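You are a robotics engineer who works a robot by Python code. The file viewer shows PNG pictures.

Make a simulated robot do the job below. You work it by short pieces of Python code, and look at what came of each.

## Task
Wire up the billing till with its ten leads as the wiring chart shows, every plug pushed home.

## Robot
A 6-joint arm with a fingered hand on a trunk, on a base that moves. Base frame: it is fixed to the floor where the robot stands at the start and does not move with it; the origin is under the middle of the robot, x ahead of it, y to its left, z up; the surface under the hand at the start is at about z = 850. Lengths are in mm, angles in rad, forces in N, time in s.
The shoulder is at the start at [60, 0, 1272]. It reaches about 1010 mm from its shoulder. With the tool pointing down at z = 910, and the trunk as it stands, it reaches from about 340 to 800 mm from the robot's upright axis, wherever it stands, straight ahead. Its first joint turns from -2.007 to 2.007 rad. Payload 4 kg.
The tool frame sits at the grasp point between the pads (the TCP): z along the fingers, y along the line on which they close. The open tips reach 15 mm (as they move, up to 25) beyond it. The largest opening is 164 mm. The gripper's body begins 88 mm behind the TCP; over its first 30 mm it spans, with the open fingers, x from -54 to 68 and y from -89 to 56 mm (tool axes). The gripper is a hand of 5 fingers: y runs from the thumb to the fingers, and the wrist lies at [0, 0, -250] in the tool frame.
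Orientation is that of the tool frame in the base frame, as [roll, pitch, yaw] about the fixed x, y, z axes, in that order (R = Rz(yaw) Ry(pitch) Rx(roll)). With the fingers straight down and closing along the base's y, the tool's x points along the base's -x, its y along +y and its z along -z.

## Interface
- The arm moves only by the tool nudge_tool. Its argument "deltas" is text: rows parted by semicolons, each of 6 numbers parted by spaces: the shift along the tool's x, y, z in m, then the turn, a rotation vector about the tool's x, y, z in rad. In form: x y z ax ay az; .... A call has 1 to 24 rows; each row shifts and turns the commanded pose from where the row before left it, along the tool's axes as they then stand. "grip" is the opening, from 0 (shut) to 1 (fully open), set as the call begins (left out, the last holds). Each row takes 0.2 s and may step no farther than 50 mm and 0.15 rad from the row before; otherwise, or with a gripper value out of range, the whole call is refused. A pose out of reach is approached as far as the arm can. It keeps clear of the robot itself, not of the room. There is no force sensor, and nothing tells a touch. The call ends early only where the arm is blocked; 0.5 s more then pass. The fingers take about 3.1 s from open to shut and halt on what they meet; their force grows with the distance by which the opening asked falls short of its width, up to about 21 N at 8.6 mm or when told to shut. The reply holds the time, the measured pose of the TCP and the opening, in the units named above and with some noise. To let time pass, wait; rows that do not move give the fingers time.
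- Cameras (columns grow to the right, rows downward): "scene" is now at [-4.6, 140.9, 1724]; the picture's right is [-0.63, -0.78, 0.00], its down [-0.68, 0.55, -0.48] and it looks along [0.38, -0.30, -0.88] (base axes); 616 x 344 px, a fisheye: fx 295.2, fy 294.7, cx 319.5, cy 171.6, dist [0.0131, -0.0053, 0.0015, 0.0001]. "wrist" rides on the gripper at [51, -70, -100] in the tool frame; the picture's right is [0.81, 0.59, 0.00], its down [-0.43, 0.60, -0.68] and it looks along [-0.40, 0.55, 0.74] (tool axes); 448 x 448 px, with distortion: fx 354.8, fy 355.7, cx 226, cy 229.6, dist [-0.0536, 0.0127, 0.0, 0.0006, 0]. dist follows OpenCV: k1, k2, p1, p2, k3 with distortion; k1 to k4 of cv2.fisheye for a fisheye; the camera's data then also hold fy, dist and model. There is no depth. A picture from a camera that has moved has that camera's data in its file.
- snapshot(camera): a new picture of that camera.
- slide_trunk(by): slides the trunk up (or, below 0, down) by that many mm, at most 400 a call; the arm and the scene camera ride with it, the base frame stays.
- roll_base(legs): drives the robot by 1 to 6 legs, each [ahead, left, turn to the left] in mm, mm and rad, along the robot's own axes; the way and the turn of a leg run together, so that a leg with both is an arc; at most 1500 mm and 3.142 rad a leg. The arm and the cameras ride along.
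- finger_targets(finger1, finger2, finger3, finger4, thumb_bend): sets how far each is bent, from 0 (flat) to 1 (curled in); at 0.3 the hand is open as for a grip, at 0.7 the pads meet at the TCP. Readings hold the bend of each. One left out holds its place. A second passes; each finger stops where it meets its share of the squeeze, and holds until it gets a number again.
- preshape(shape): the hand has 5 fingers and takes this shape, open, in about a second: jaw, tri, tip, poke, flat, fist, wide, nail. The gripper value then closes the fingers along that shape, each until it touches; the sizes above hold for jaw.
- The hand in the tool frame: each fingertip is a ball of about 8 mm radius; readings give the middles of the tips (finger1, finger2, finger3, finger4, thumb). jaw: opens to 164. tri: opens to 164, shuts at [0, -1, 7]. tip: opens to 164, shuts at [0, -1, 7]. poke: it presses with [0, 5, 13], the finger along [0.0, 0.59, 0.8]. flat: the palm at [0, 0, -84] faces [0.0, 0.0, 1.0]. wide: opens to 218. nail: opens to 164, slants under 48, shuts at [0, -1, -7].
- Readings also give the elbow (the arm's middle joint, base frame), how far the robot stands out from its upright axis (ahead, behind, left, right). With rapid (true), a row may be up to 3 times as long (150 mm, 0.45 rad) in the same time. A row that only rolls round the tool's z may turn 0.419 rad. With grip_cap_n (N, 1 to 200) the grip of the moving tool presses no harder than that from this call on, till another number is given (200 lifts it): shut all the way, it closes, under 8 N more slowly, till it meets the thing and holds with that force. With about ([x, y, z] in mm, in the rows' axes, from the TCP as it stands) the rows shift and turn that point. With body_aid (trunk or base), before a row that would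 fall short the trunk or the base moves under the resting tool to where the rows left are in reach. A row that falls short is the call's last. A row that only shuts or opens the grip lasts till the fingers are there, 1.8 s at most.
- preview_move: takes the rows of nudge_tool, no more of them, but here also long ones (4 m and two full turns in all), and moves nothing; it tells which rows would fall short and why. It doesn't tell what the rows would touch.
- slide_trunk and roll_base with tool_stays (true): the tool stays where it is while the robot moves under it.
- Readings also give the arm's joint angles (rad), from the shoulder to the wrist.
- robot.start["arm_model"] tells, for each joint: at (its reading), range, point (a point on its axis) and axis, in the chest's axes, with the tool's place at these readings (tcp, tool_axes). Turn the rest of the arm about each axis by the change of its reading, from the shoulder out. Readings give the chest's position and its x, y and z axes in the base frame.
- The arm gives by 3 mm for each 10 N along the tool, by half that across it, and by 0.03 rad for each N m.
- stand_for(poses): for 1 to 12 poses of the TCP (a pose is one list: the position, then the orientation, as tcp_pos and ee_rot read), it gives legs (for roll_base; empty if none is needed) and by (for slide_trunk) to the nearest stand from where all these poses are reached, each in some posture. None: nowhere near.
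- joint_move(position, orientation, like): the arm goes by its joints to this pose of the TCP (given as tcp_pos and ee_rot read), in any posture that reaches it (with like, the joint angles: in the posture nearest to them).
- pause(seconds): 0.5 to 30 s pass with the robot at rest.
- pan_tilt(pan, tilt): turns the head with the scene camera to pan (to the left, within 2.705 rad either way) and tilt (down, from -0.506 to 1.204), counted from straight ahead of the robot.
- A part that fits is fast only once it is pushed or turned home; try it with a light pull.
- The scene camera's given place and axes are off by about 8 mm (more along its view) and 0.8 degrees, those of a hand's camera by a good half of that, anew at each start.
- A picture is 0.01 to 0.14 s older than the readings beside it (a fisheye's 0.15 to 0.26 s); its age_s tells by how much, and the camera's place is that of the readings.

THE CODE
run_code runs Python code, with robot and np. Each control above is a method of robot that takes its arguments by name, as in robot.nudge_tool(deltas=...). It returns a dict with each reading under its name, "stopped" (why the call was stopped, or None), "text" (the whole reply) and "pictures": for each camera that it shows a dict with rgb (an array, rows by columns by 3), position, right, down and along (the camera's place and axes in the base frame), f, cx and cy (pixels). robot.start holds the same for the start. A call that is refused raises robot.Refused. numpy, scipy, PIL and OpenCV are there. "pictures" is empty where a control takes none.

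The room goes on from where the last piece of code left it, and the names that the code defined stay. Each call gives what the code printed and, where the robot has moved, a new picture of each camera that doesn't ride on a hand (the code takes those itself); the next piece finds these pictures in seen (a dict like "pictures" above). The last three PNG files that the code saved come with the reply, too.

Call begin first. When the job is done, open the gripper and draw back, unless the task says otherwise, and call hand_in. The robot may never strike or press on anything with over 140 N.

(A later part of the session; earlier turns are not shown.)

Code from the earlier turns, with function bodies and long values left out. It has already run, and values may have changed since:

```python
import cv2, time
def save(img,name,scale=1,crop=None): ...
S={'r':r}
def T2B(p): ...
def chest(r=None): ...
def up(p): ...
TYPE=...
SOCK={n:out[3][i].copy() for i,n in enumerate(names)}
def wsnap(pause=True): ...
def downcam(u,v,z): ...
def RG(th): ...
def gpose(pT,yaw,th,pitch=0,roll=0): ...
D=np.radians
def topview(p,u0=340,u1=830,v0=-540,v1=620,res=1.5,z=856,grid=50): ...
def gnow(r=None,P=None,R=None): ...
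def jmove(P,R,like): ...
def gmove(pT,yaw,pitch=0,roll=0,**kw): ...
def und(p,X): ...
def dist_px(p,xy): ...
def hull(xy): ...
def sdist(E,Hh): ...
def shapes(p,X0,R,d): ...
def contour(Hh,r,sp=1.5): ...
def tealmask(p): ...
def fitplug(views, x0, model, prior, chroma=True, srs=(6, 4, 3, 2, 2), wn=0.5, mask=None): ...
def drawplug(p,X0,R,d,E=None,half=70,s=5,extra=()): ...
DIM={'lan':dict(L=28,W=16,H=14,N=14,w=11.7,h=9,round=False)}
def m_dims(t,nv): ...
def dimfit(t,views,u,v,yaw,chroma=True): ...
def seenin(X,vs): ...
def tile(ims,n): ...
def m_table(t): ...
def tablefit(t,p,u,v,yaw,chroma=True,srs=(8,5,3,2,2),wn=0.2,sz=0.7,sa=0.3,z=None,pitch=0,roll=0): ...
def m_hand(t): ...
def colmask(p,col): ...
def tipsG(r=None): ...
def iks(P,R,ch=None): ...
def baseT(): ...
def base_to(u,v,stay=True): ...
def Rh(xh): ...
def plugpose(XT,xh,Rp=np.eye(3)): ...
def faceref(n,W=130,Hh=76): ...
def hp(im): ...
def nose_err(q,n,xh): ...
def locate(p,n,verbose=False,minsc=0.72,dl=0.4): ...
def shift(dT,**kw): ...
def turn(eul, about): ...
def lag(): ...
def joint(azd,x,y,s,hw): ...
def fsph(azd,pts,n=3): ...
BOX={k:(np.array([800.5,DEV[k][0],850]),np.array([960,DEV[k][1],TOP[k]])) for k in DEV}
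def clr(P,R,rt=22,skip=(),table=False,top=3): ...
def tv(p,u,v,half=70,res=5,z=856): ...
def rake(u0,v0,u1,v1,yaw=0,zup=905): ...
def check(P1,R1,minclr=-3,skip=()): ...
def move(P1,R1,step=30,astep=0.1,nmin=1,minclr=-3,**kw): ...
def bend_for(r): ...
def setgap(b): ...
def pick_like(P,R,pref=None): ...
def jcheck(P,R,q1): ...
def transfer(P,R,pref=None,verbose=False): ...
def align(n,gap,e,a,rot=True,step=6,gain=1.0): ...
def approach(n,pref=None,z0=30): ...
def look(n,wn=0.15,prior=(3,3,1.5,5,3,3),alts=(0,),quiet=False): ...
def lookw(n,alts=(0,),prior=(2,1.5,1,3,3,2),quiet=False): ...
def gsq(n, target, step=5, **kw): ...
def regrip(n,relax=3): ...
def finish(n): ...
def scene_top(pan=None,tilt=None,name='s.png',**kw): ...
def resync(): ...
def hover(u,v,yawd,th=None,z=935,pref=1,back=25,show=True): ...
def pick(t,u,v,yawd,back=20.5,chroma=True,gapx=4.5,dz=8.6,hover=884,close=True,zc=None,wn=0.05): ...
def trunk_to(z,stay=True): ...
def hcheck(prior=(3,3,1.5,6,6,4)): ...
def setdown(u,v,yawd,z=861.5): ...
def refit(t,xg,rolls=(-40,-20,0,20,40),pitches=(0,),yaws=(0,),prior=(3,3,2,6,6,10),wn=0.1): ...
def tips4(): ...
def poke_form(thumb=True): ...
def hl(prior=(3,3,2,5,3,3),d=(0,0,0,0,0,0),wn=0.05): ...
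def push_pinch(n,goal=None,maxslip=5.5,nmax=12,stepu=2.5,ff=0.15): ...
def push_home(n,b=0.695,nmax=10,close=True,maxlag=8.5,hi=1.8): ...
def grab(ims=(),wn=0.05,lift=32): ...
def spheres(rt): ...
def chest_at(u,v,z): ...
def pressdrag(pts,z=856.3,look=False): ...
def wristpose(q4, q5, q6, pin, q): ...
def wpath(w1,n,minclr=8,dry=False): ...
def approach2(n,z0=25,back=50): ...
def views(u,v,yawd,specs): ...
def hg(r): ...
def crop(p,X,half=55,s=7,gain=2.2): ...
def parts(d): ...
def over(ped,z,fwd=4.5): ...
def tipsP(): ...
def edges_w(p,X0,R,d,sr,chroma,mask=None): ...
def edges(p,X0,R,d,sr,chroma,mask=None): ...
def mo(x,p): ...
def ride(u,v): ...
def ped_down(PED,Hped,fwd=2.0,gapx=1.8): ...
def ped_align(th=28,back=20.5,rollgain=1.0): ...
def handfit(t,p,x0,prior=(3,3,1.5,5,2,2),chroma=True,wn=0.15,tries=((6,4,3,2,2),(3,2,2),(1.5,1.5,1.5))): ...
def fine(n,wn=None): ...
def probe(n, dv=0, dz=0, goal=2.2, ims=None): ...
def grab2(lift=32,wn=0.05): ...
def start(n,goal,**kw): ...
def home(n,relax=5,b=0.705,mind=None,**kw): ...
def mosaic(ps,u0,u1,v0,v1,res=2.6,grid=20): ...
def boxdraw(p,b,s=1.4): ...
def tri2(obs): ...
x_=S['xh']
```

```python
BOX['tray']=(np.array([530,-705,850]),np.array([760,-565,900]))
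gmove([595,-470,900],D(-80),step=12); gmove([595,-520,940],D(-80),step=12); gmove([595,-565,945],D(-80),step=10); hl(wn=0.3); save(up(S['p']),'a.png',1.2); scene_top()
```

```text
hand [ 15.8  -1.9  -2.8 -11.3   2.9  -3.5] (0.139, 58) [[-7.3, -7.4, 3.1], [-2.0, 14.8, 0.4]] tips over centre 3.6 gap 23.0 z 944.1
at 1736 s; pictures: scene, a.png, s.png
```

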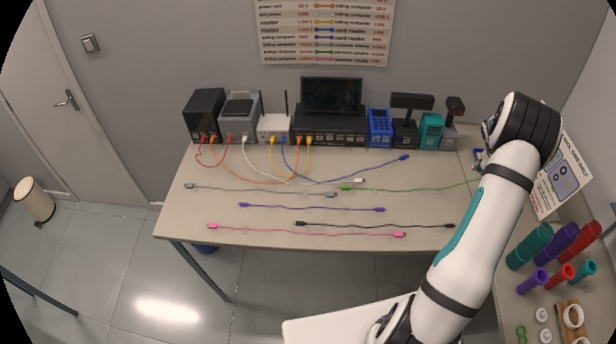

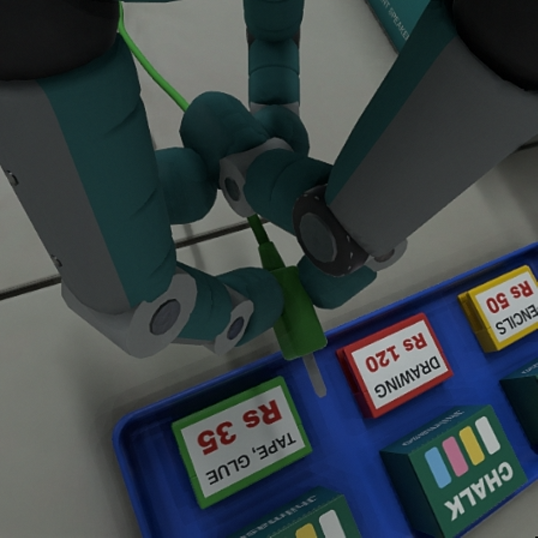

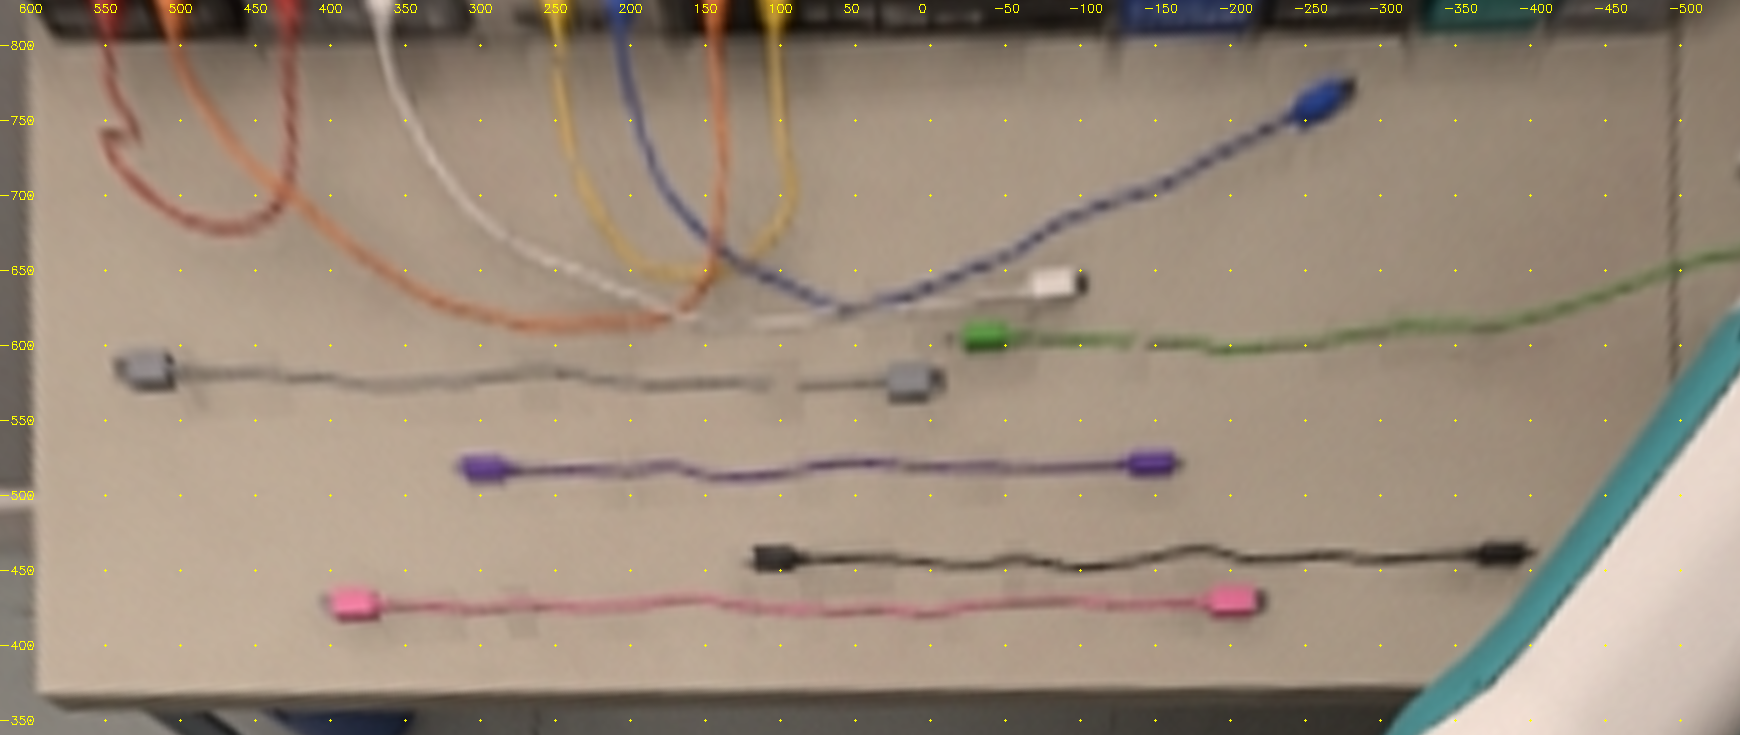

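```python
import inspect
print({k:S['r'][k] for k in S['r'] if k not in ('text','pictures')})
scene_top(u0=340,u1=830,v0=-720,v1=620,res=1.2)
save(S['sc']['rgb'],'a.png',2)
p=wsnap(); save(up(p),'b.png',1.5)
```

```text
{'stopped': None, 'time': 1736.5, 'tcp_pos': [437.1, -688.2, 948.4], 'ee_rot': [-2.667, 0.001, 3.066], 'grip_width': 36.2, 'shape': 'fingers', 'bend': [0.72, 0.76, 0.76, 0.67, 1.0], 'fingertips': [[7.4, 0.1, 0.9], [16.1, 20.5, -31.8], [-15.2, 21.9, -32.3], [-14.8, -3.4, 5.7], [0.2, 28.3, -40.8]], 'joint angles': [0.794, 0.737, 0.0, 1.543, -0.623, 0.628, -1.822], 'elbow': [208.7, -337.3, 1402.9], 'trunk travel left (down, up)': [-698.0, 292.0], 'robot x, y, heading': [-32.2, -147.3, 0.0], 'stands out': [539.0, 343.0, 319.0, 566.0], 'chest position': [-33.9, -146.2, 1169.7], 'chest axes': [[1.0, -0.0007, -0.0013], [0.0007, 1.0, 0.0009], [0.0013, -0.0009, 1.0]], 'head pan, tilt': [-0.199, 0.85]}
at 1738 s; pictures: scene, s.png, a.png, b.png
```

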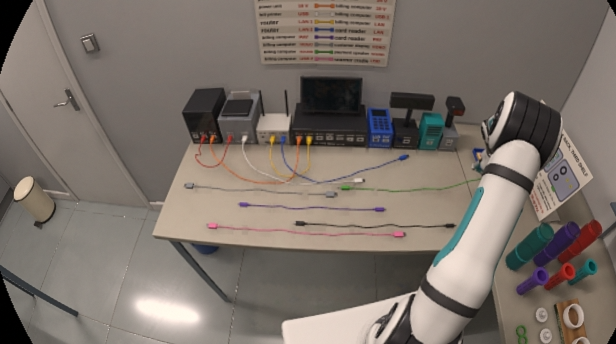

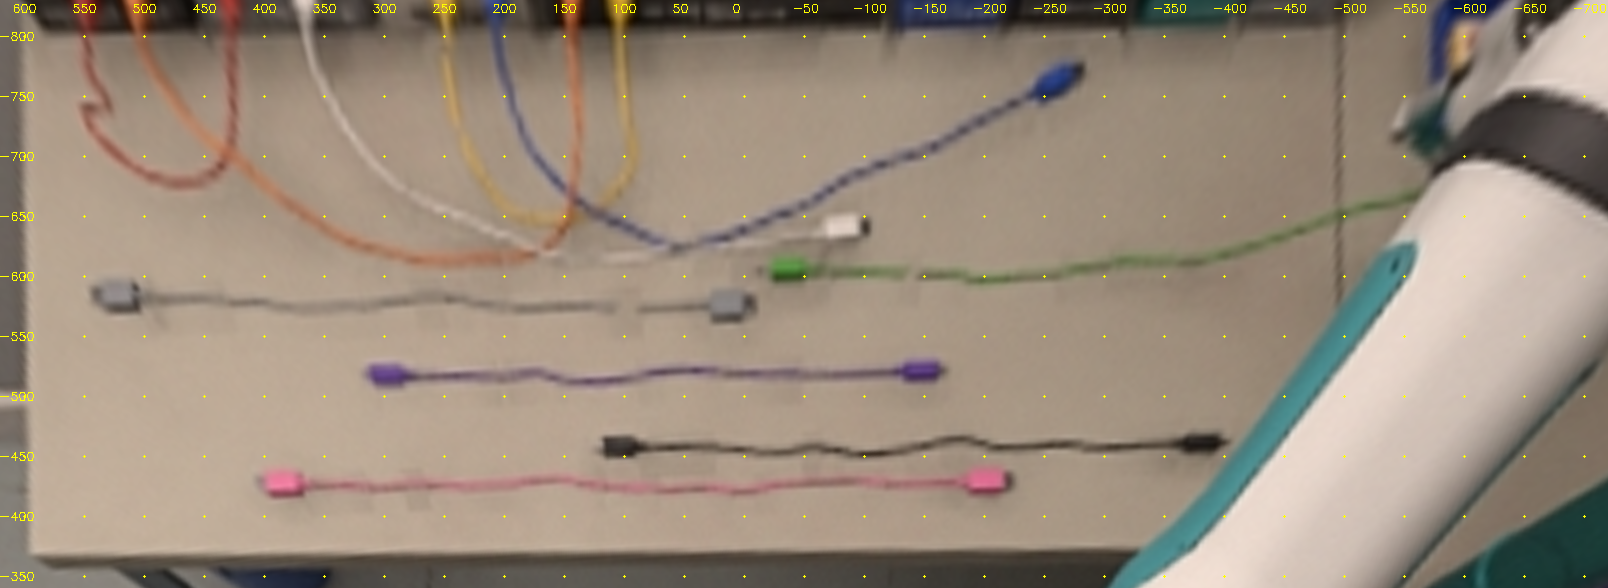

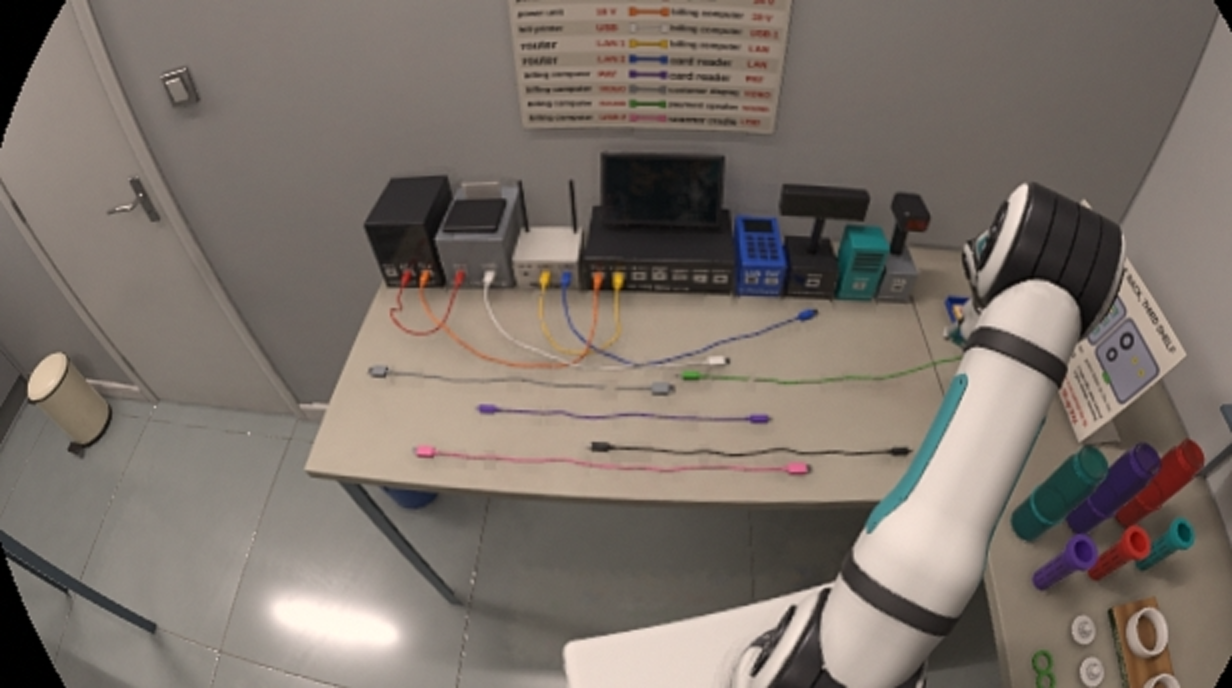

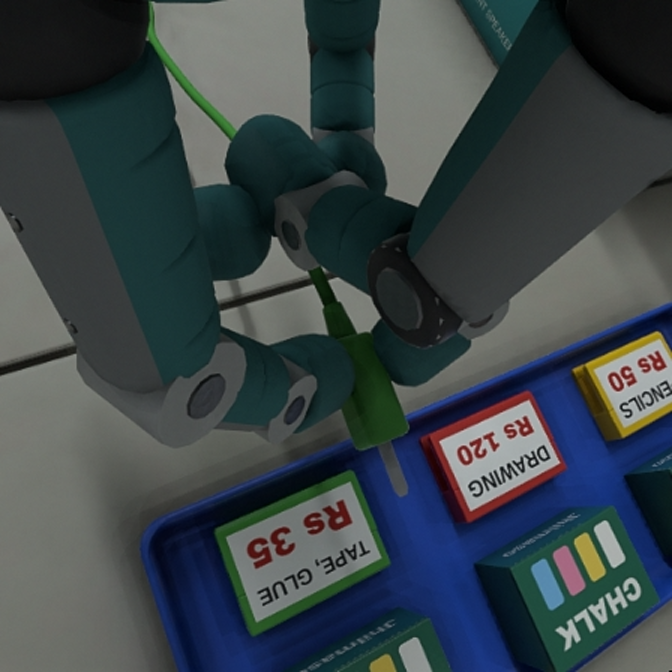

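```python
gmove([625,-480,940],D(-70)); gmove([660,-400,915],D(-50))
print(S['r']['joint angles'])
for yw in (-40,-30,-20,-10,0):
    print(yw,[s.round(2).tolist() for s in iks(*gpose([690,-350,860],D(yw),D(30)))])
cp,cR=chest()
for bv in (-150,-50,50):
    ch=(cp+T2B([0,bv+150,-110]),cR)
    print(bv,[s.round(2).tolist() for s in iks(*gpose(SOCK['SSND']-[30,0,0],0,D(31)),ch)])
scene_top(u0=340,u1=830,v0=-620,v1=220,res=1.5)
```

```text
[0.571, 0.675, 0.0, 1.751, -0.689, 0.382, -1.986]
-40 [[0.49, 0.79, 0.0, 1.74, 2.1, -0.26, 1.43], [0.49, 0.79, 0.0, 1.74, -1.04, 0.26, -1.71]]
-30 [[0.53, 0.78, 0.0, 1.77, 2.18, -0.15, 1.16], [0.53, 0.78, 0.0, 1.77, -0.96, 0.15, -1.98]]
-20 [[0.57, 0.77, 0.0, 1.78, -0.17, 0.07, -2.95]]
-10 [[0.62, 0.78, 0.0, 1.77, 0.9, 0.12, 2.08], [0.62, 0.78, 0.0, 1.77, -2.24, -0.12, -1.06]]
0 [[0.66, 0.79, 0.0, 1.74, 1.04, 0.23, 1.75], [0.66, 0.79, 0.0, 1.74, -2.1, -0.23, -1.39]]
-150 [[0.64, 0.71, 0.0, 1.44, 0.4, 0.52, 2.45], [0.64, 0.71, 0.0, 1.44, -2.74, -0.52, -0.69]]
-50 [[0.78, 0.83, 0.0, 1.22, 0.44, 0.66, 2.32], [0.78, 0.83, 0.0, 1.22, -2.7, -0.66, -0.82]]
50 [[0.9, 1.04, 0.0, 0.86, 0.43, 0.85, 2.27], [0.9, 1.04, 0.0, 0.86, -2.71, -0.85, -0.87]]
at 1742 s; pictures: scene, s.png
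```

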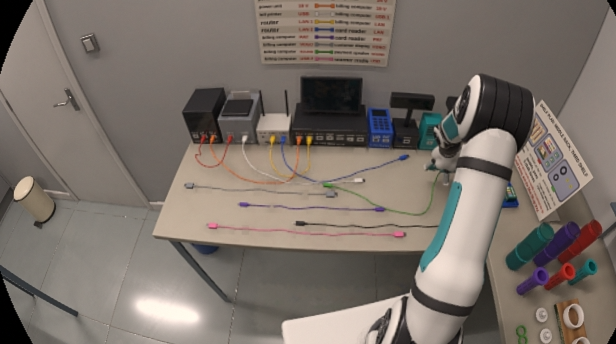

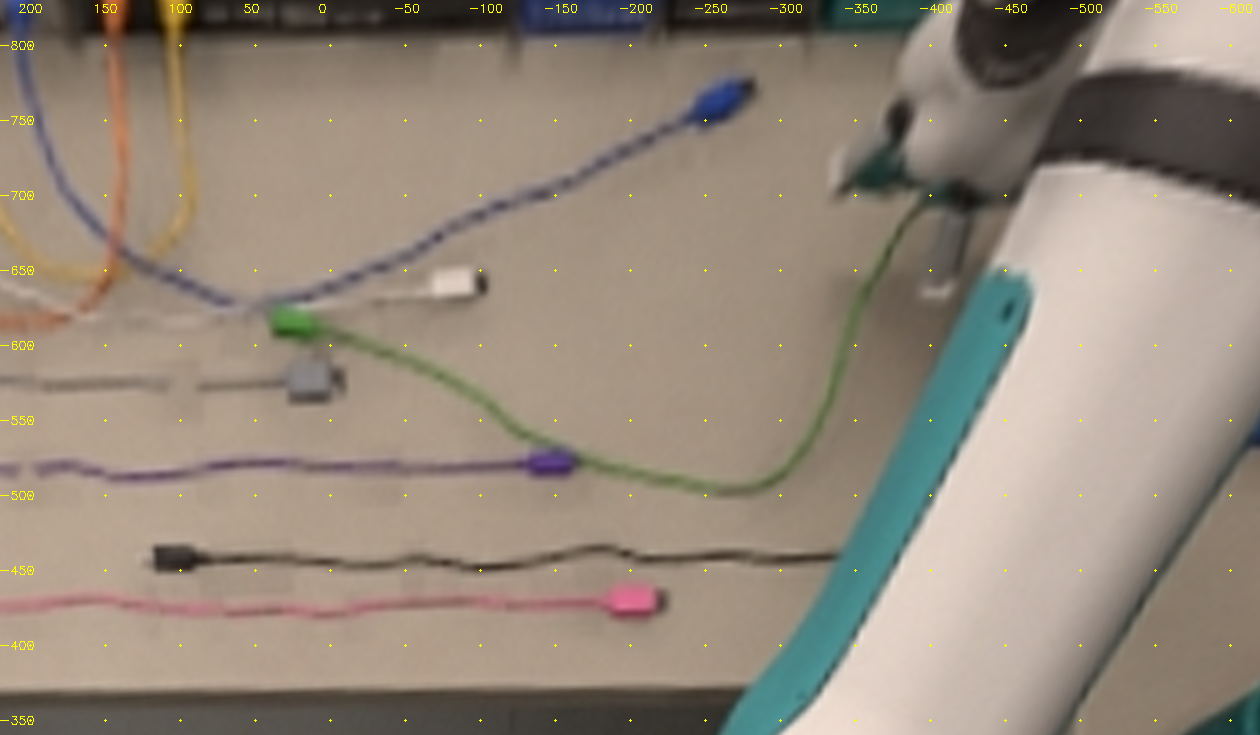

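```python
print(robot.start['arm_model'] if False else [j['range'] for j in robot.start['arm_model']['joints']] if 'joints' in robot.start['arm_model'] else list(robot.start['arm_model'].keys()))
gmove([700,-375,905],D(-35),step=15)
q=np.array(S['r']['joint angles']); print(q)
P,R=gpose([700,-375,905],D(8),S['th']); print([s.round(2).tolist() for s in iks(P,R)])
im=hl(wn=0.3); print(tipsP()); save(im,'a.png')
```

```text
['at', 'range', 'point', 'axis', 'slides', 'tcp', 'tool_axes']
[ 0.557  0.731  0.     1.679 -0.469  0.304 -2.417]
[[0.71, 0.76, 0.0, 1.62, 0.64, 0.44, 2.0], [0.71, 0.76, 0.0, 1.62, -2.5, -0.44, -1.14]]
hand [ 15.8  -1.7  -2.7 -11.    2.4  -4. ] (0.13, 59) [[-7.3, -7.4, 3.1], [-2.0, 14.8, 0.4]] tips over centre 3.6 gap 23.0 z 904.0
[[-21.9, -10.3, 4.2], [-20.8, 12.6, 3.2]]
at 1744 s; pictures: scene, a.png
```

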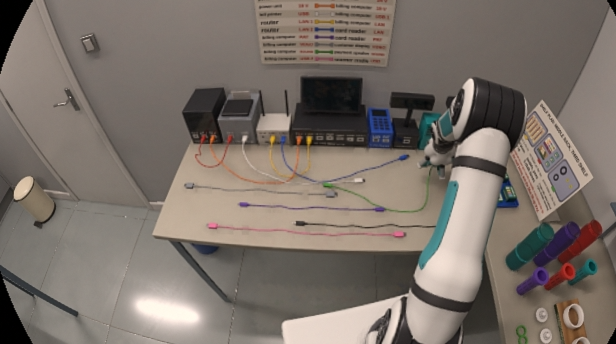

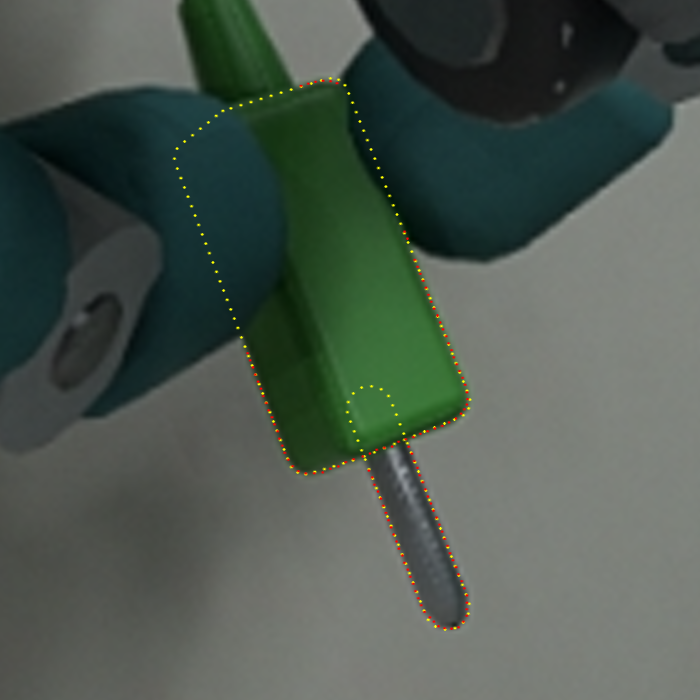

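```python
print(robot.start['arm_model']['range'])
wpath([-0.6,-0.06,-2.29],6)
wpath([-2.0,-0.12,-1.2],12)
wpath([-2.5,-0.44,-1.14],8)
print(gnow())
im=hl(wn=0.3); print(tipsP()); save(np.hstack([cv2.resize(up(S['p']),(700,700),interpolation=cv2.INTER_CUBIC),im]),'a.png',0.8)
```

```text
[[-1.95477, 1.95477], [-0.31416, 2.70526], [0.0, 0.0], [0.03491, 2.56563], [-2.86234, 2.86234], [-1.41372, 1.41372], [-3.00197, 3.00197]]
end [ 0.62  0.7   0.    1.83 -0.6  -0.06 -2.29] [-33.  -9.  10.] (42.9, 'c2', 'table') 6
[0.621, 0.7, 0.0, 1.834, -0.569, -0.068, -2.325] None
end [ 0.65  0.71  0.    1.79 -2.   -0.12 -1.2 ] [-17.  -8.   3.] (42.8, 'c2', 'table') 12
[0.649, 0.707, 0.0, 1.784, -2.039, -0.12, -1.161] None
end [ 0.71  0.76  0.    1.62 -2.5  -0.44 -1.14] [ 8. -0. -0.] (49.1, 'c2', 'table') 8
[0.71, 0.761, 0.0, 1.625, -2.484, -0.435, -1.154] None
(array([ 699.879, -374.782,  905.166]), array([ 7.724, -0.249, -0.057]))
hand [ 16.   -1.8  -2.6 -11.4   2.5  -4.8] (0.146, 62) [[-7.3, -7.4, 3.1], [-2.0, 14.8, 0.4]] tips over centre 3.5 gap 23.0 z 904.6
[[-21.9, -10.5, 4.0], [-21.0, 12.5, 3.2]]
at 1751 s; pictures: scene, a.png
```

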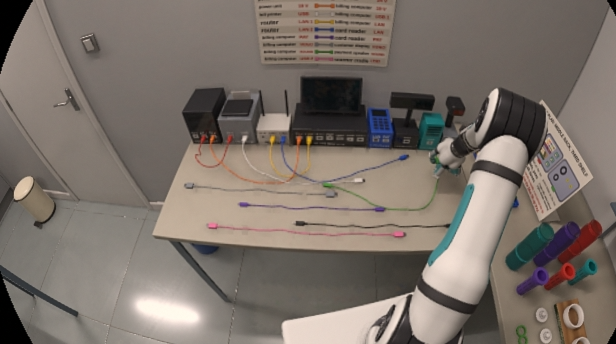

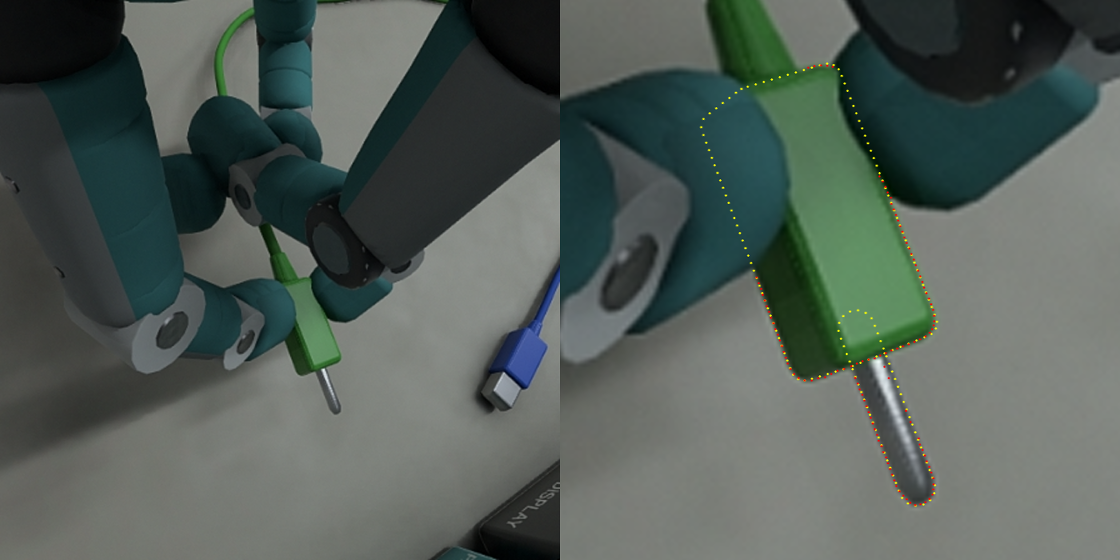

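```python
gmove([690,-370,880],D(8),step=12)
setdown(690,-370,8,z=859.8)
gmove([685,-370,905],D(8),step=10)
p=wsnap(); S['p']=p
save(np.hstack([cv2.resize(up(p),(700,700),interpolation=cv2.INTER_CUBIC),tv(p,700,-370)]),'a.png',0.8)
```

```text
at 1758 s; pictures: scene, a.png
```

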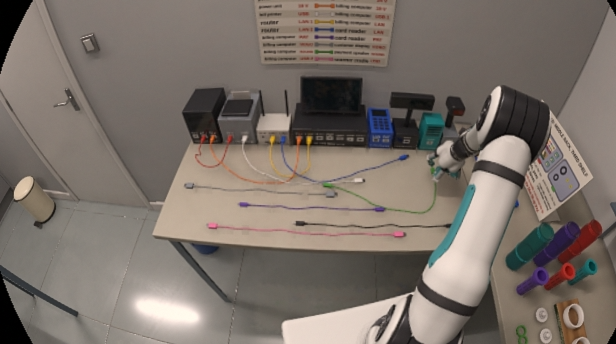

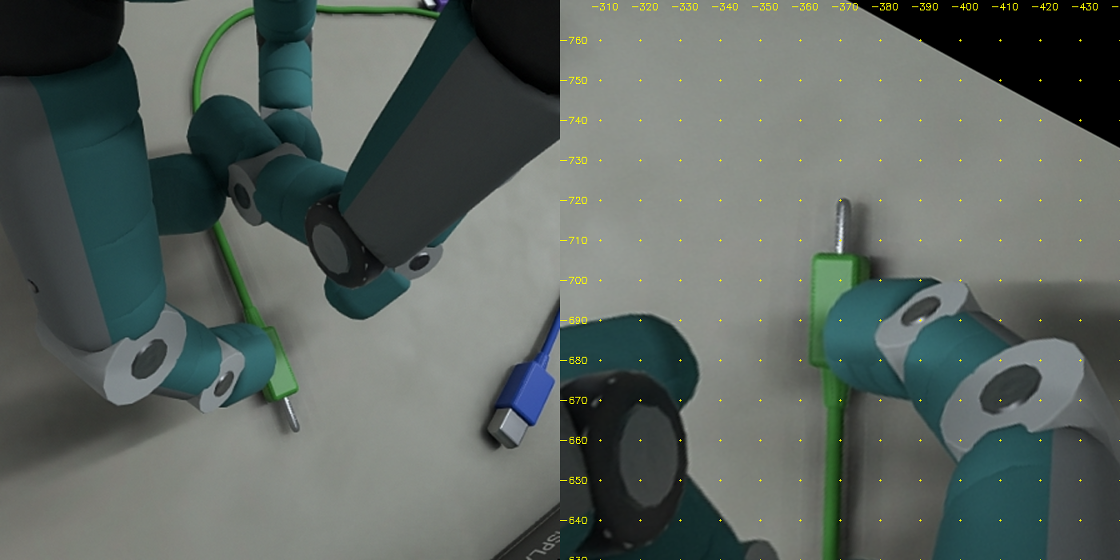

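```python
gmove([640,-340,960],D(8))
S['th']=D(32); transfer(*gpose([640,-340,960],D(-2),S['th']),pref=1)
gmove([675,-370,920],D(-2))
print(S['r']['joint angles'])
pick('snd',706,-370,-2,back=20.5,dz=8.3,gapx=2.5,close=False,wn=0.3)
```

```text
to [0.68 0.48 0.   1.98 0.92 0.26 1.9 ] (88.5, 'f4', 'S') 957 
[0.702, 0.648, 0.0, 1.82, 0.956, 0.264, 1.838]
table [ 706.6 -369.3  856.7   -2.5    0.    -0. ] (109, 0.187)
low [ 20.7  -0.  -15.4  -0.1   0.   -0. ] (124, 0.195, 62)
down 859.3 [19.  -1.2 -1.5 -0.1  0.  -0. ] (149, 0.173, 80) [[0.7, -17.4, 0.3], [1.0, 18.0, 0.4]]
at 1772 s; pictures: scene, b.png
```

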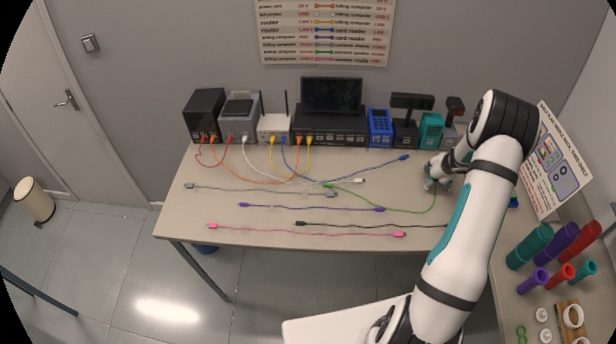

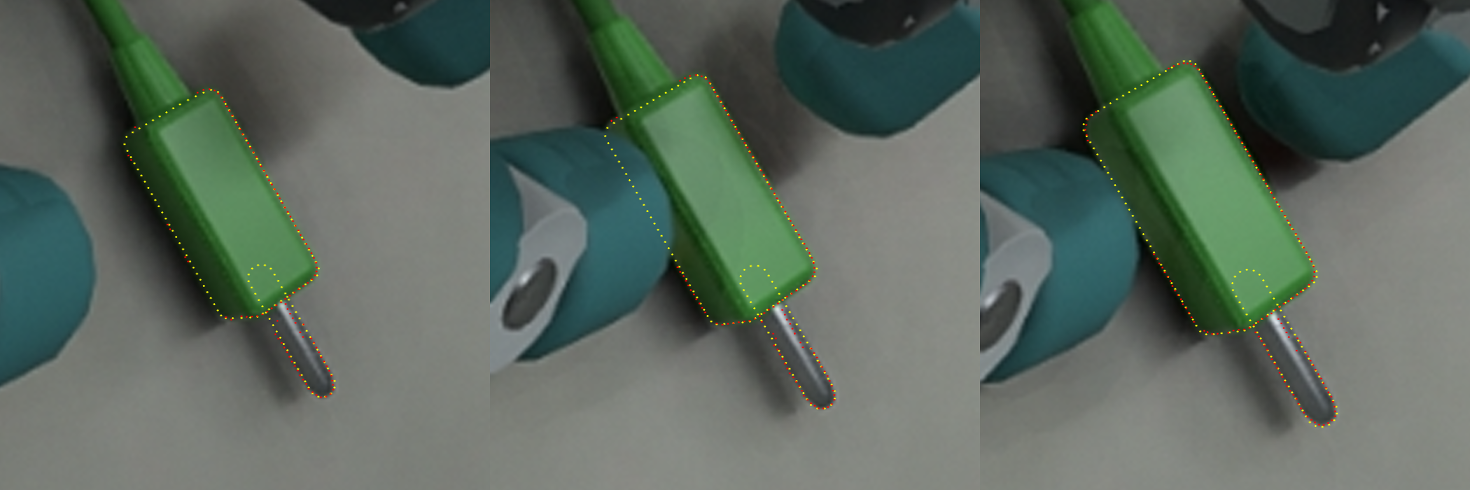

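```python
shift([-1.5,-1.3,0.8],step=2); im=hl(d=(1.5,1.3,-0.8,0,0,0),wn=0.3,prior=(3,3,1.5,4,.2,.2))
grab2(32,0.3)
```

```text
hand [20.2  0.4 -1.7  0.   0.  -0.1] (0.167, 86) [[0.1, -16.2, 1.6], [0.3, 18.1, 1.1]] tips over centre 3.1 gap 34.3 z 860.6
refit [14.9 -0.8 -2.5  0.2  3.2  0. ] (115, 0.13, 58) [[-5.3, -11.7, 1.3], [-5.4, 12.2, 1.0]]
[[-20.5, -10.8, 2.7], [-20.4, 13.1, 2.4]]
at 1779 s; pictures: scene, a.png
```

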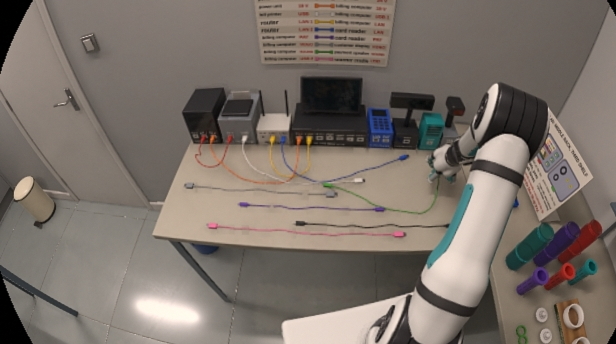

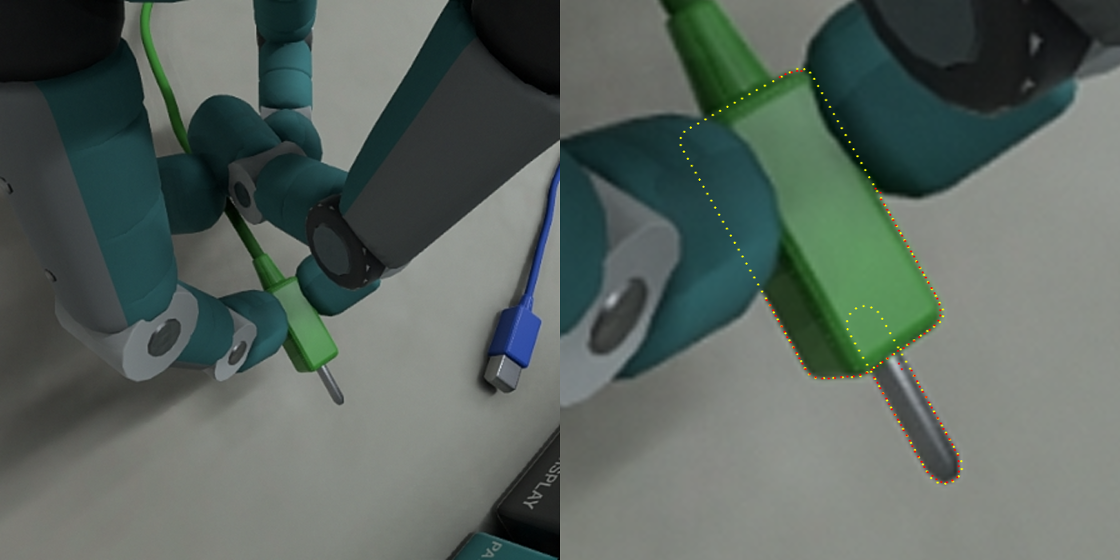

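```python
shift([0,0,15],step=10)
trunk_to(1060); resync()
xh=S['xh'].copy(); xh[5]=0
for dd in (-20,-4.8,0):
    P,R=plugpose(SOCK['SSND']+[dd,0,0],xh); print(dd,clr(P,R,14,top=3),[s.round(2).tolist() for s in iks(P,R)])
print(clr(*gpose(SOCK['SSND']-[37,0,0],0,S['th']),14))
```

```text
-20 [(25.8, 'f4', 'S'), (25.9, 'f1', 'S'), (33.4, 'th', 'S')] [[0.65, 0.67, 0.0, 1.53, 0.57, 0.42, 2.29], [0.65, 0.67, 0.0, 1.53, -2.57, -0.42, -0.85]]
-4.8 [(10.6, 'f4', 'S'), (10.7, 'f1', 'S'), (18.2, 'th', 'S')] [[0.64, 0.71, 0.0, 1.47, 0.53, 0.44, 2.34], [0.64, 0.71, 0.0, 1.47, -2.61, -0.44, -0.8]]
0 [(5.8, 'f4', 'S'), (5.9, 'f1', 'S'), (13.4, 'th', 'S')] [[0.63, 0.72, 0.0, 1.45, 0.52, 0.45, 2.35], [0.63, 0.72, 0.0, 1.45, -2.62, -0.45, -0.79]]
[(27.8, 'f1', 'S'), (27.8, 'f4', 'S'), (32.4, 'th', 'S')]
at 1783 s; pictures: scene
```

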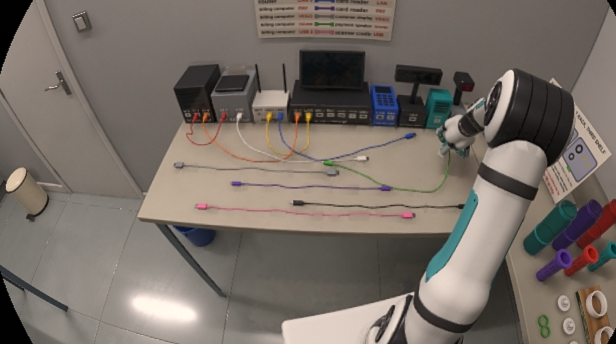

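```python
_fine0=fine
def fine(n,wn=None):
    return _fine0(n,wn or (0.3 if TYPE[n]=='snd' else None))
approach2('SSND'); save(np.hstack([cv2.resize(up(S['p']),(700,700),interpolation=cv2.INTER_CUBIC),S['im']]),'a.png',0.8)
```

```text
hand [15.  -0.8 -2.6  0.3  3.6 -0.1] (113, 0.11, 59)
hand [15.  -0.7 -2.8  0.2  4.  -0.4] (0.114, 59) loc ([-1.1, 2.3, 1.1], 7, 0.17) NOSE [-20.8   1.9  -0.4] [ 0.1  0.6 -0.2] lag [ 0.8 -1.8  0. ] tips [-5.3  0.2  1.2]
hand [15.  -0.7 -3.   0.1  4.1 -0.4] (0.166, 59) loc ([-0.8, 1.9, 0.4], 6, 0.2) NOSE [-9.3 -0.7  0.6] [-0.1  0.2 -0.7] lag [ 0.1 -1.2 -0.8] tips [-5.3  0.2  1.2]
hand [15.  -0.7 -3.   0.1  3.9 -0.6] (0.113, 59) loc ([-0.7, 1.5, 0.5], 5, 0.14) NOSE [-2.8  0.7  0.4] [-0.1 -0.  -0.9] lag [ 0.4 -1.9 -1.1] tips [-5.3  0.2  1.2]
hand [15.  -0.7 -2.9  0.2  3.9 -0.6] (0.115, 58) loc ([-0.5, 1.5, 1.5], 5, 0.18) NOSE [-2.6 -0.6 -0.1] [-0.  0. -1.] lag [ 1.  -1.3 -1.1] tips [-5.3  0.2  1.2]
hand [15.  -0.7 -2.9  0.1  4.  -0.5] (0.111, 59) loc ([-0.5, 0.8, 1.0], 4, 0.14) NOSE [-1.7  0.1 -0.1] [-0.1  0.1 -0.9] lag [ 0.7 -1.5 -1. ] tips [-5.3  0.2  1.2]
[0.646, 0.677, 0.0, 1.525, 0.592, 0.408, 2.264]
at 1791 s; pictures: scene, b.png, a.png
```

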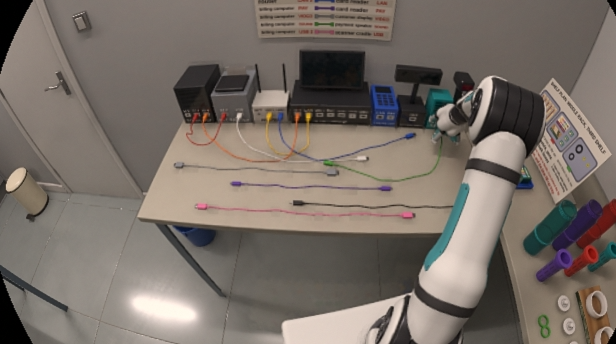

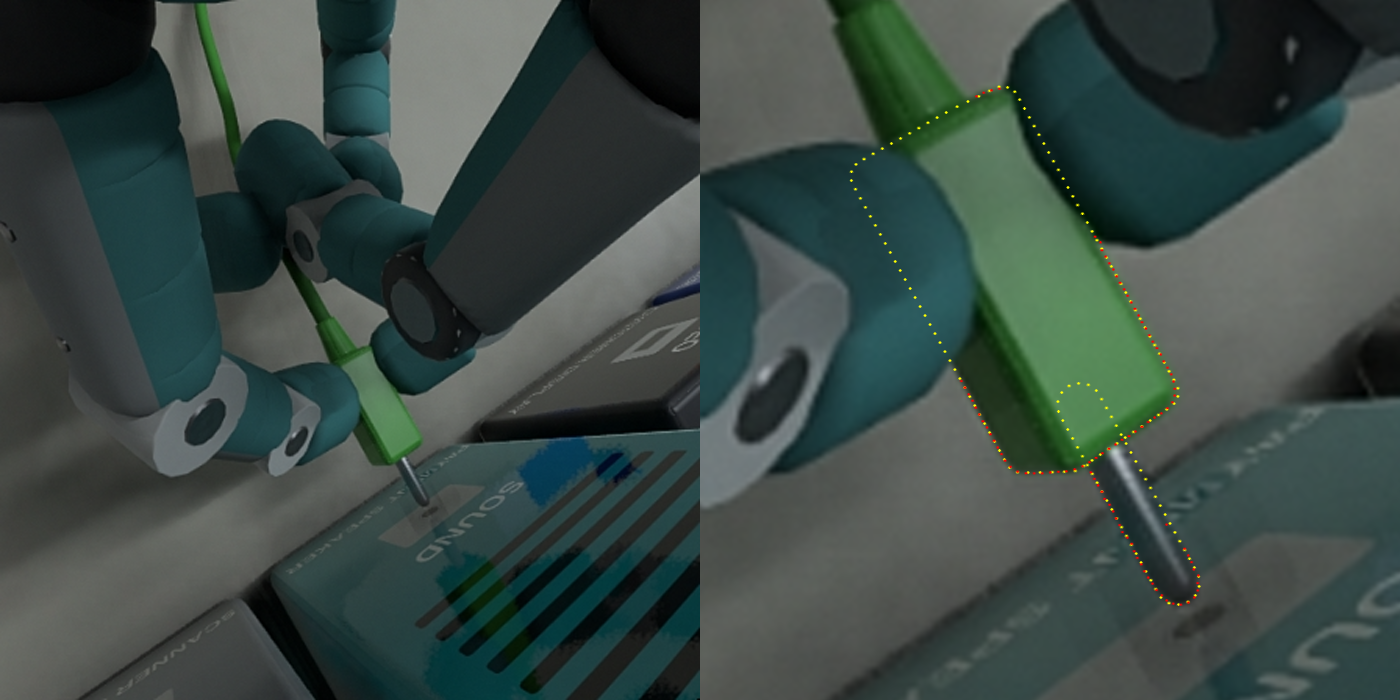

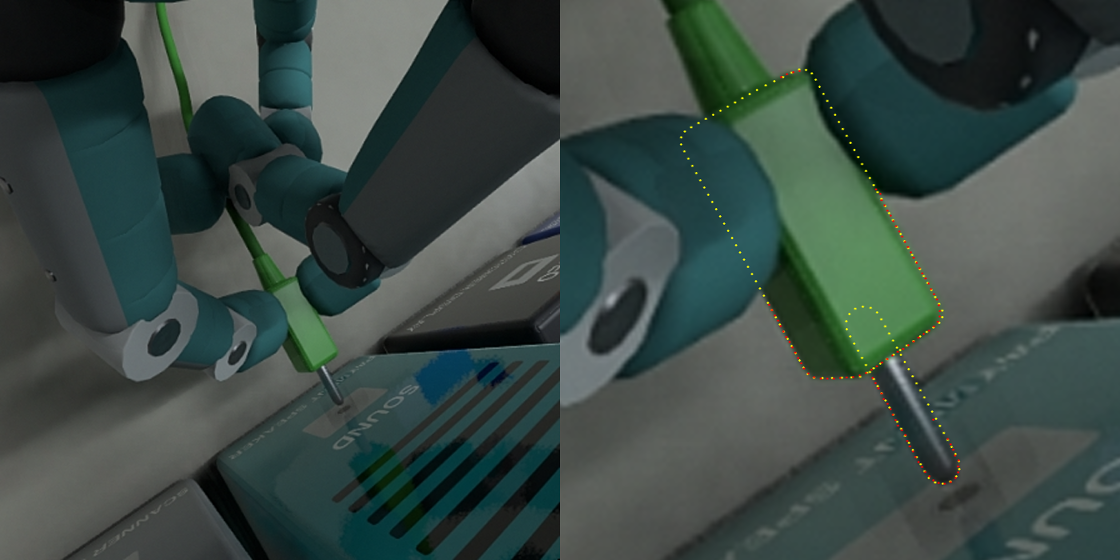

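```python
push_pinch('SSND',goal=14.3-4.8,maxslip=2.5)
```

```text
hand [15.  -0.8 -2.9  0.2  4.  -0.5] (0.111, 58) loc ([-0.8, 1.6, 0.9], 4, 0.13) NOSE [ 1.   0.8 -0.4] [-0.   0.1 -0.8] lag [ 0.4 -2.2 -0.6] tips [-5.3  0.2  1.2]
hand [14.7 -0.8 -2.9  0.1  3.7 -0.7] (0.12, 52) loc ([-0.2, 1.7, 0.5], 3, 0.14) NOSE [2.6 0.2 0.3] [-0.  -0.1 -1. ] lag [ 1.1 -1.7 -1. ] tips [-5.3  0.2  1.2]
hand [13.9 -1.  -2.9 -0.4  4.  -0.5] (0.122, 47) loc ([-0.6, 1.7, 1.1], 4, 0.16) NOSE [3.7 0.1 0.6] [-0.6  0.1 -0.8] lag [ 1.7 -1.9 -1.1] tips [-6.   0.8  0.9]
hand [12.8 -0.9 -3.  -0.1  4.5 -0.4] (0.102, 44) loc ([-0.6, 2.1, 0.3], 3, 0.16) NOSE [4.7 0.  0.6] [-0.3  0.6 -0.7] lag [ 2.1 -1.9 -1.2] tips [-6.8  0.3  0.9]
hand [12.7 -0.7 -3.5  0.3  4.7 -0.8] (0.106, 47) loc ([-0.3, 2.0, 0.1], 2, 0.17) NOSE [ 7.4 -0.1  0.8] [ 0.1  0.7 -1.1] lag [ 1.8 -1.6 -1.9] tips [-6.8  0.3  0.9]
hand [11.7 -0.3 -3.5  1.4  4.7 -1.3] (0.102, 47) loc ([-0.8, 1.9, 1.2], 2, 0.18) NOSE [ 8.3  0.3 -0.2] [ 1.2  0.8 -1.7] lag [ 2.5 -1.3 -1. ] tips [-7.4  0.3  0.8]
hand [10.8 -0.6 -3.9  0.8  5.2 -1.2] (0.107, 48) loc ([-0.4, 2.1, 1.3], 2, 0.2) NOSE [8.7 0.3 0.1] [ 0.6  1.2 -1.5] lag [ 3.6 -1.3 -2. ] tips [-8.6  0.6  0.8]
hand [ 9.9 -0.8 -3.9  0.5  5.3 -1.7] (0.122, 49) loc ([-0.6, 1.9, -0.2], 2, 0.18) NOSE [ 9.1  0.4 -0.4] [ 0.2  1.3 -2. ] lag [ 3.9 -1.6 -1.8] tips [-9.2  0.4  0.1]
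hand [ 9.1 -0.4 -3.9  1.4  4.8 -1.9] (0.128, 46) loc ([-0.5, 2.0, 0.6], 2, 0.19) NOSE [ 9.6  0.5 -0.6] [ 1.1  1.  -2.3] lag [ 4.1 -0.9 -2. ] tips [-9.2  0.5  0.3]
slip 2.0
at 1801 s; pictures: scene, b.png
```

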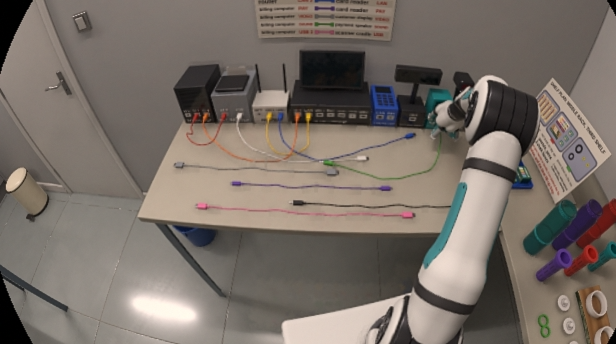

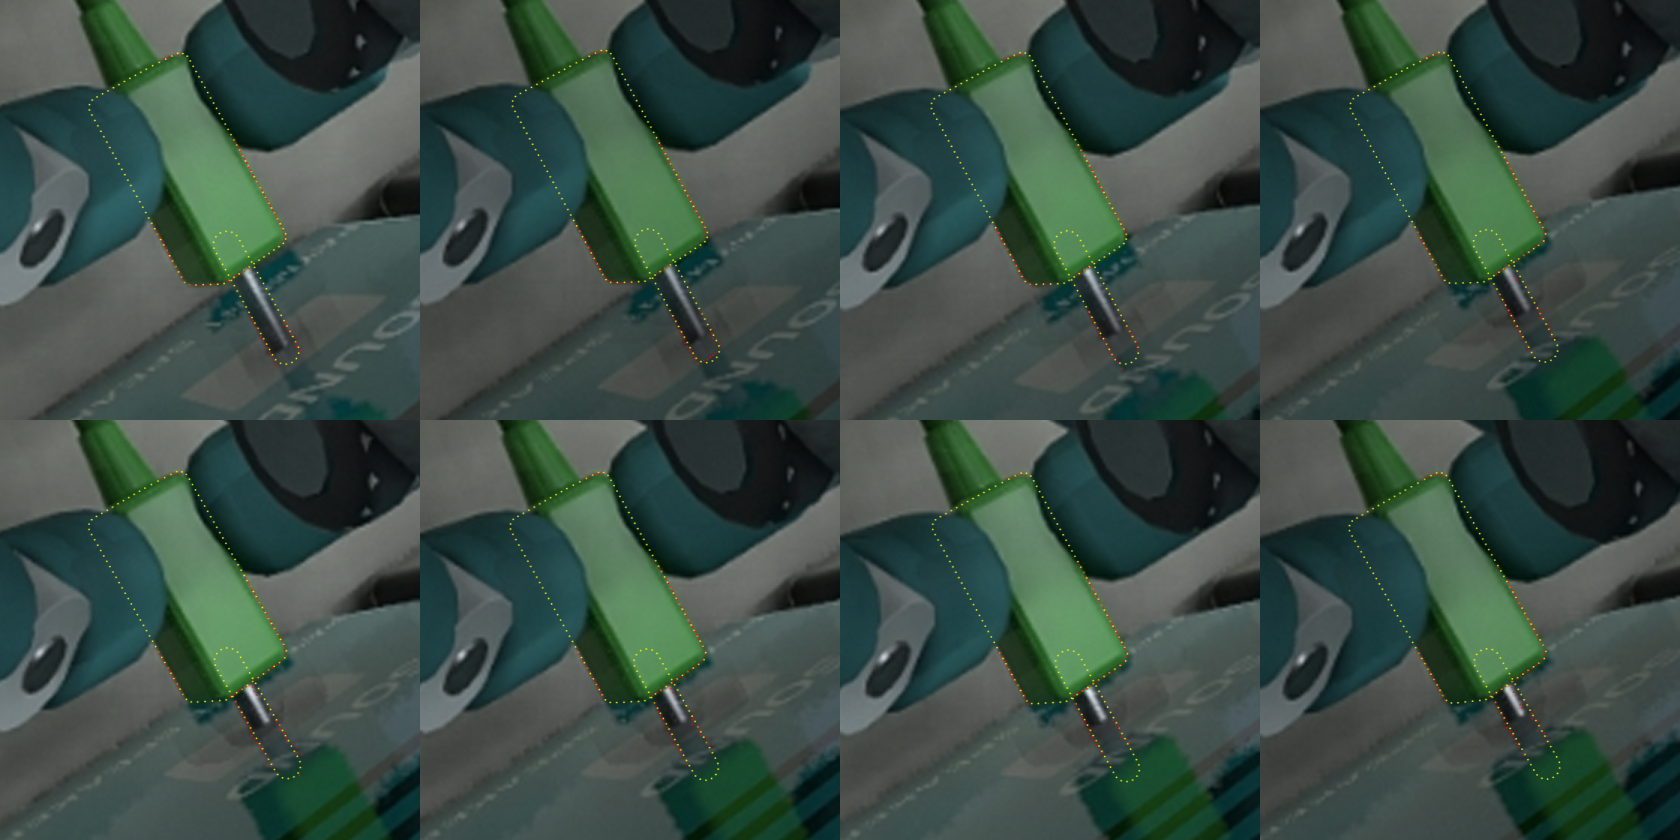

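```python
home('SSND',relax=5,b=0.705)
```

```text
hand [18.5 -1.1 -2.9  0.3  3.5 -1.9] (0.14, 79) loc ([-0.6, 1.5, 0.8], 3, 0.16) NOSE [9.6 0.3 0.3] [ 0.1 -0.4 -2.2] lag [ 0.3 -1.7 -0.7] tips [-0.1  0.5 -0.1] 30.2
hand [37.3  0.4 -0.5  0.1 -0.4 -1.9] (0.14, 111) loc ([-0.6, 1.8, 0.8], 3, 0.16) NOSE [9.6 0.2 0.3] [-0.1 -0.4 -1.8] lag [ 0.7 -1.7 -1.6] tips [-0.1  0.5 -0.1] 30.2
hand [37.3 -0.1  1.   0.1 -0.4 -1.9] (0.14, 114) loc ([-0.0, 0.9, 0.1], 3, 0.16) NOSE [9.6 0.2 0.3] [-0.1 -0.5 -1.8] lag [ 0.9 -2.1 -1. ] tips [-0.1  0.5 -0.1] 30.2
hand [37.5  0.1  1.2 -0.7 -0.1 -2.1] (0.132, 119) loc ([-0.1, 0.9, 0.2], 3, 0.15) NOSE [9.5 0.1 0.4] [-0.9 -0.1 -2. ] lag [ 1.2 -2.  -1. ] tips [-1.3  1.5 -0.2] 17.1
hand [33.1 -0.8  0.8  3.   0.1 -1.2] (0.112, 96) loc ([-1.0, 1.8, 1.0], 3, 0.15) NOSE [10.1  0.5 -0.2] [ 2.8  0.2 -1.1] lag [ 1.6 -3.  -0.1] tips [ 0.7 -2.1 -0.5] 18.8
hand [30.   0.6  1.2 -1.   1.  -2.9] (0.102, 95) loc ([0.2, 1.7, 0.5], 3, 0.15) NOSE [9.9 0.2 0.2] [-1.2  1.1 -2.9] lag [ 1.7 -1.6 -0.1] tips [-1.5  1.2 -2.2] 19.4
hand [29.9 -0.3  0.6  2.2 -0.3 -0.3] (0.124, 90) loc ([-0.5, 1.5, 0.8], 3, 0.18) NOSE [10.4  0.5 -0.5] [ 2.  -0.  -0.2] lag [ 4.  -2.3  0.1] tips [-2.1 -0.8 -1.4] 17.9
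hand [28.3 -0.3  0.1  2.4 -0.3  0.6] (0.126, 88) loc ([-0.3, 2.2, 1.0], 3, 0.18) NOSE [10.8  0.7 -0.7] [2.2 0.1 0.7] lag [ 5.  -1.9  0. ] tips [-3.2 -1.5 -1.9] 19.1
hand [28.6 -0.5  0.3  1.7 -1.5  0.7] (0.107, 88) loc ([-0.5, 1.9, 0.7], 3, 0.15) NOSE [14.7  0.6 -0.4] [ 1.5 -1.1  0.8] lag [ 4.5 -1.6  0.5] tips [-3.3 -1.8 -1.9] 17.0
hand [28.3 -0.7  0.2  1.3 -1.7  0.7] (0.122, 86) loc ([-0.4, 1.9, 0.7], 3, 0.16) NOSE [14.8  0.6 -0.5] [ 1.1 -1.2  0.8] lag [ 6.1 -1.5  1.2] tips [-3.9 -2.2 -2.2] 17.7
hand [25.9  0.1 -0.5  0.1 -0.7  1.2] (0.123, 84) loc ([-0.6, 1.6, 0.3], 2, 0.16) NOSE [14.8  0.6 -0.8] [-0.2 -0.3  1.3] lag [ 5.6 -0.6  1.4] tips [-5.6  0.8 -2.2] 19.3
3
at 1819 s; pictures: scene, a.png, b.png
```

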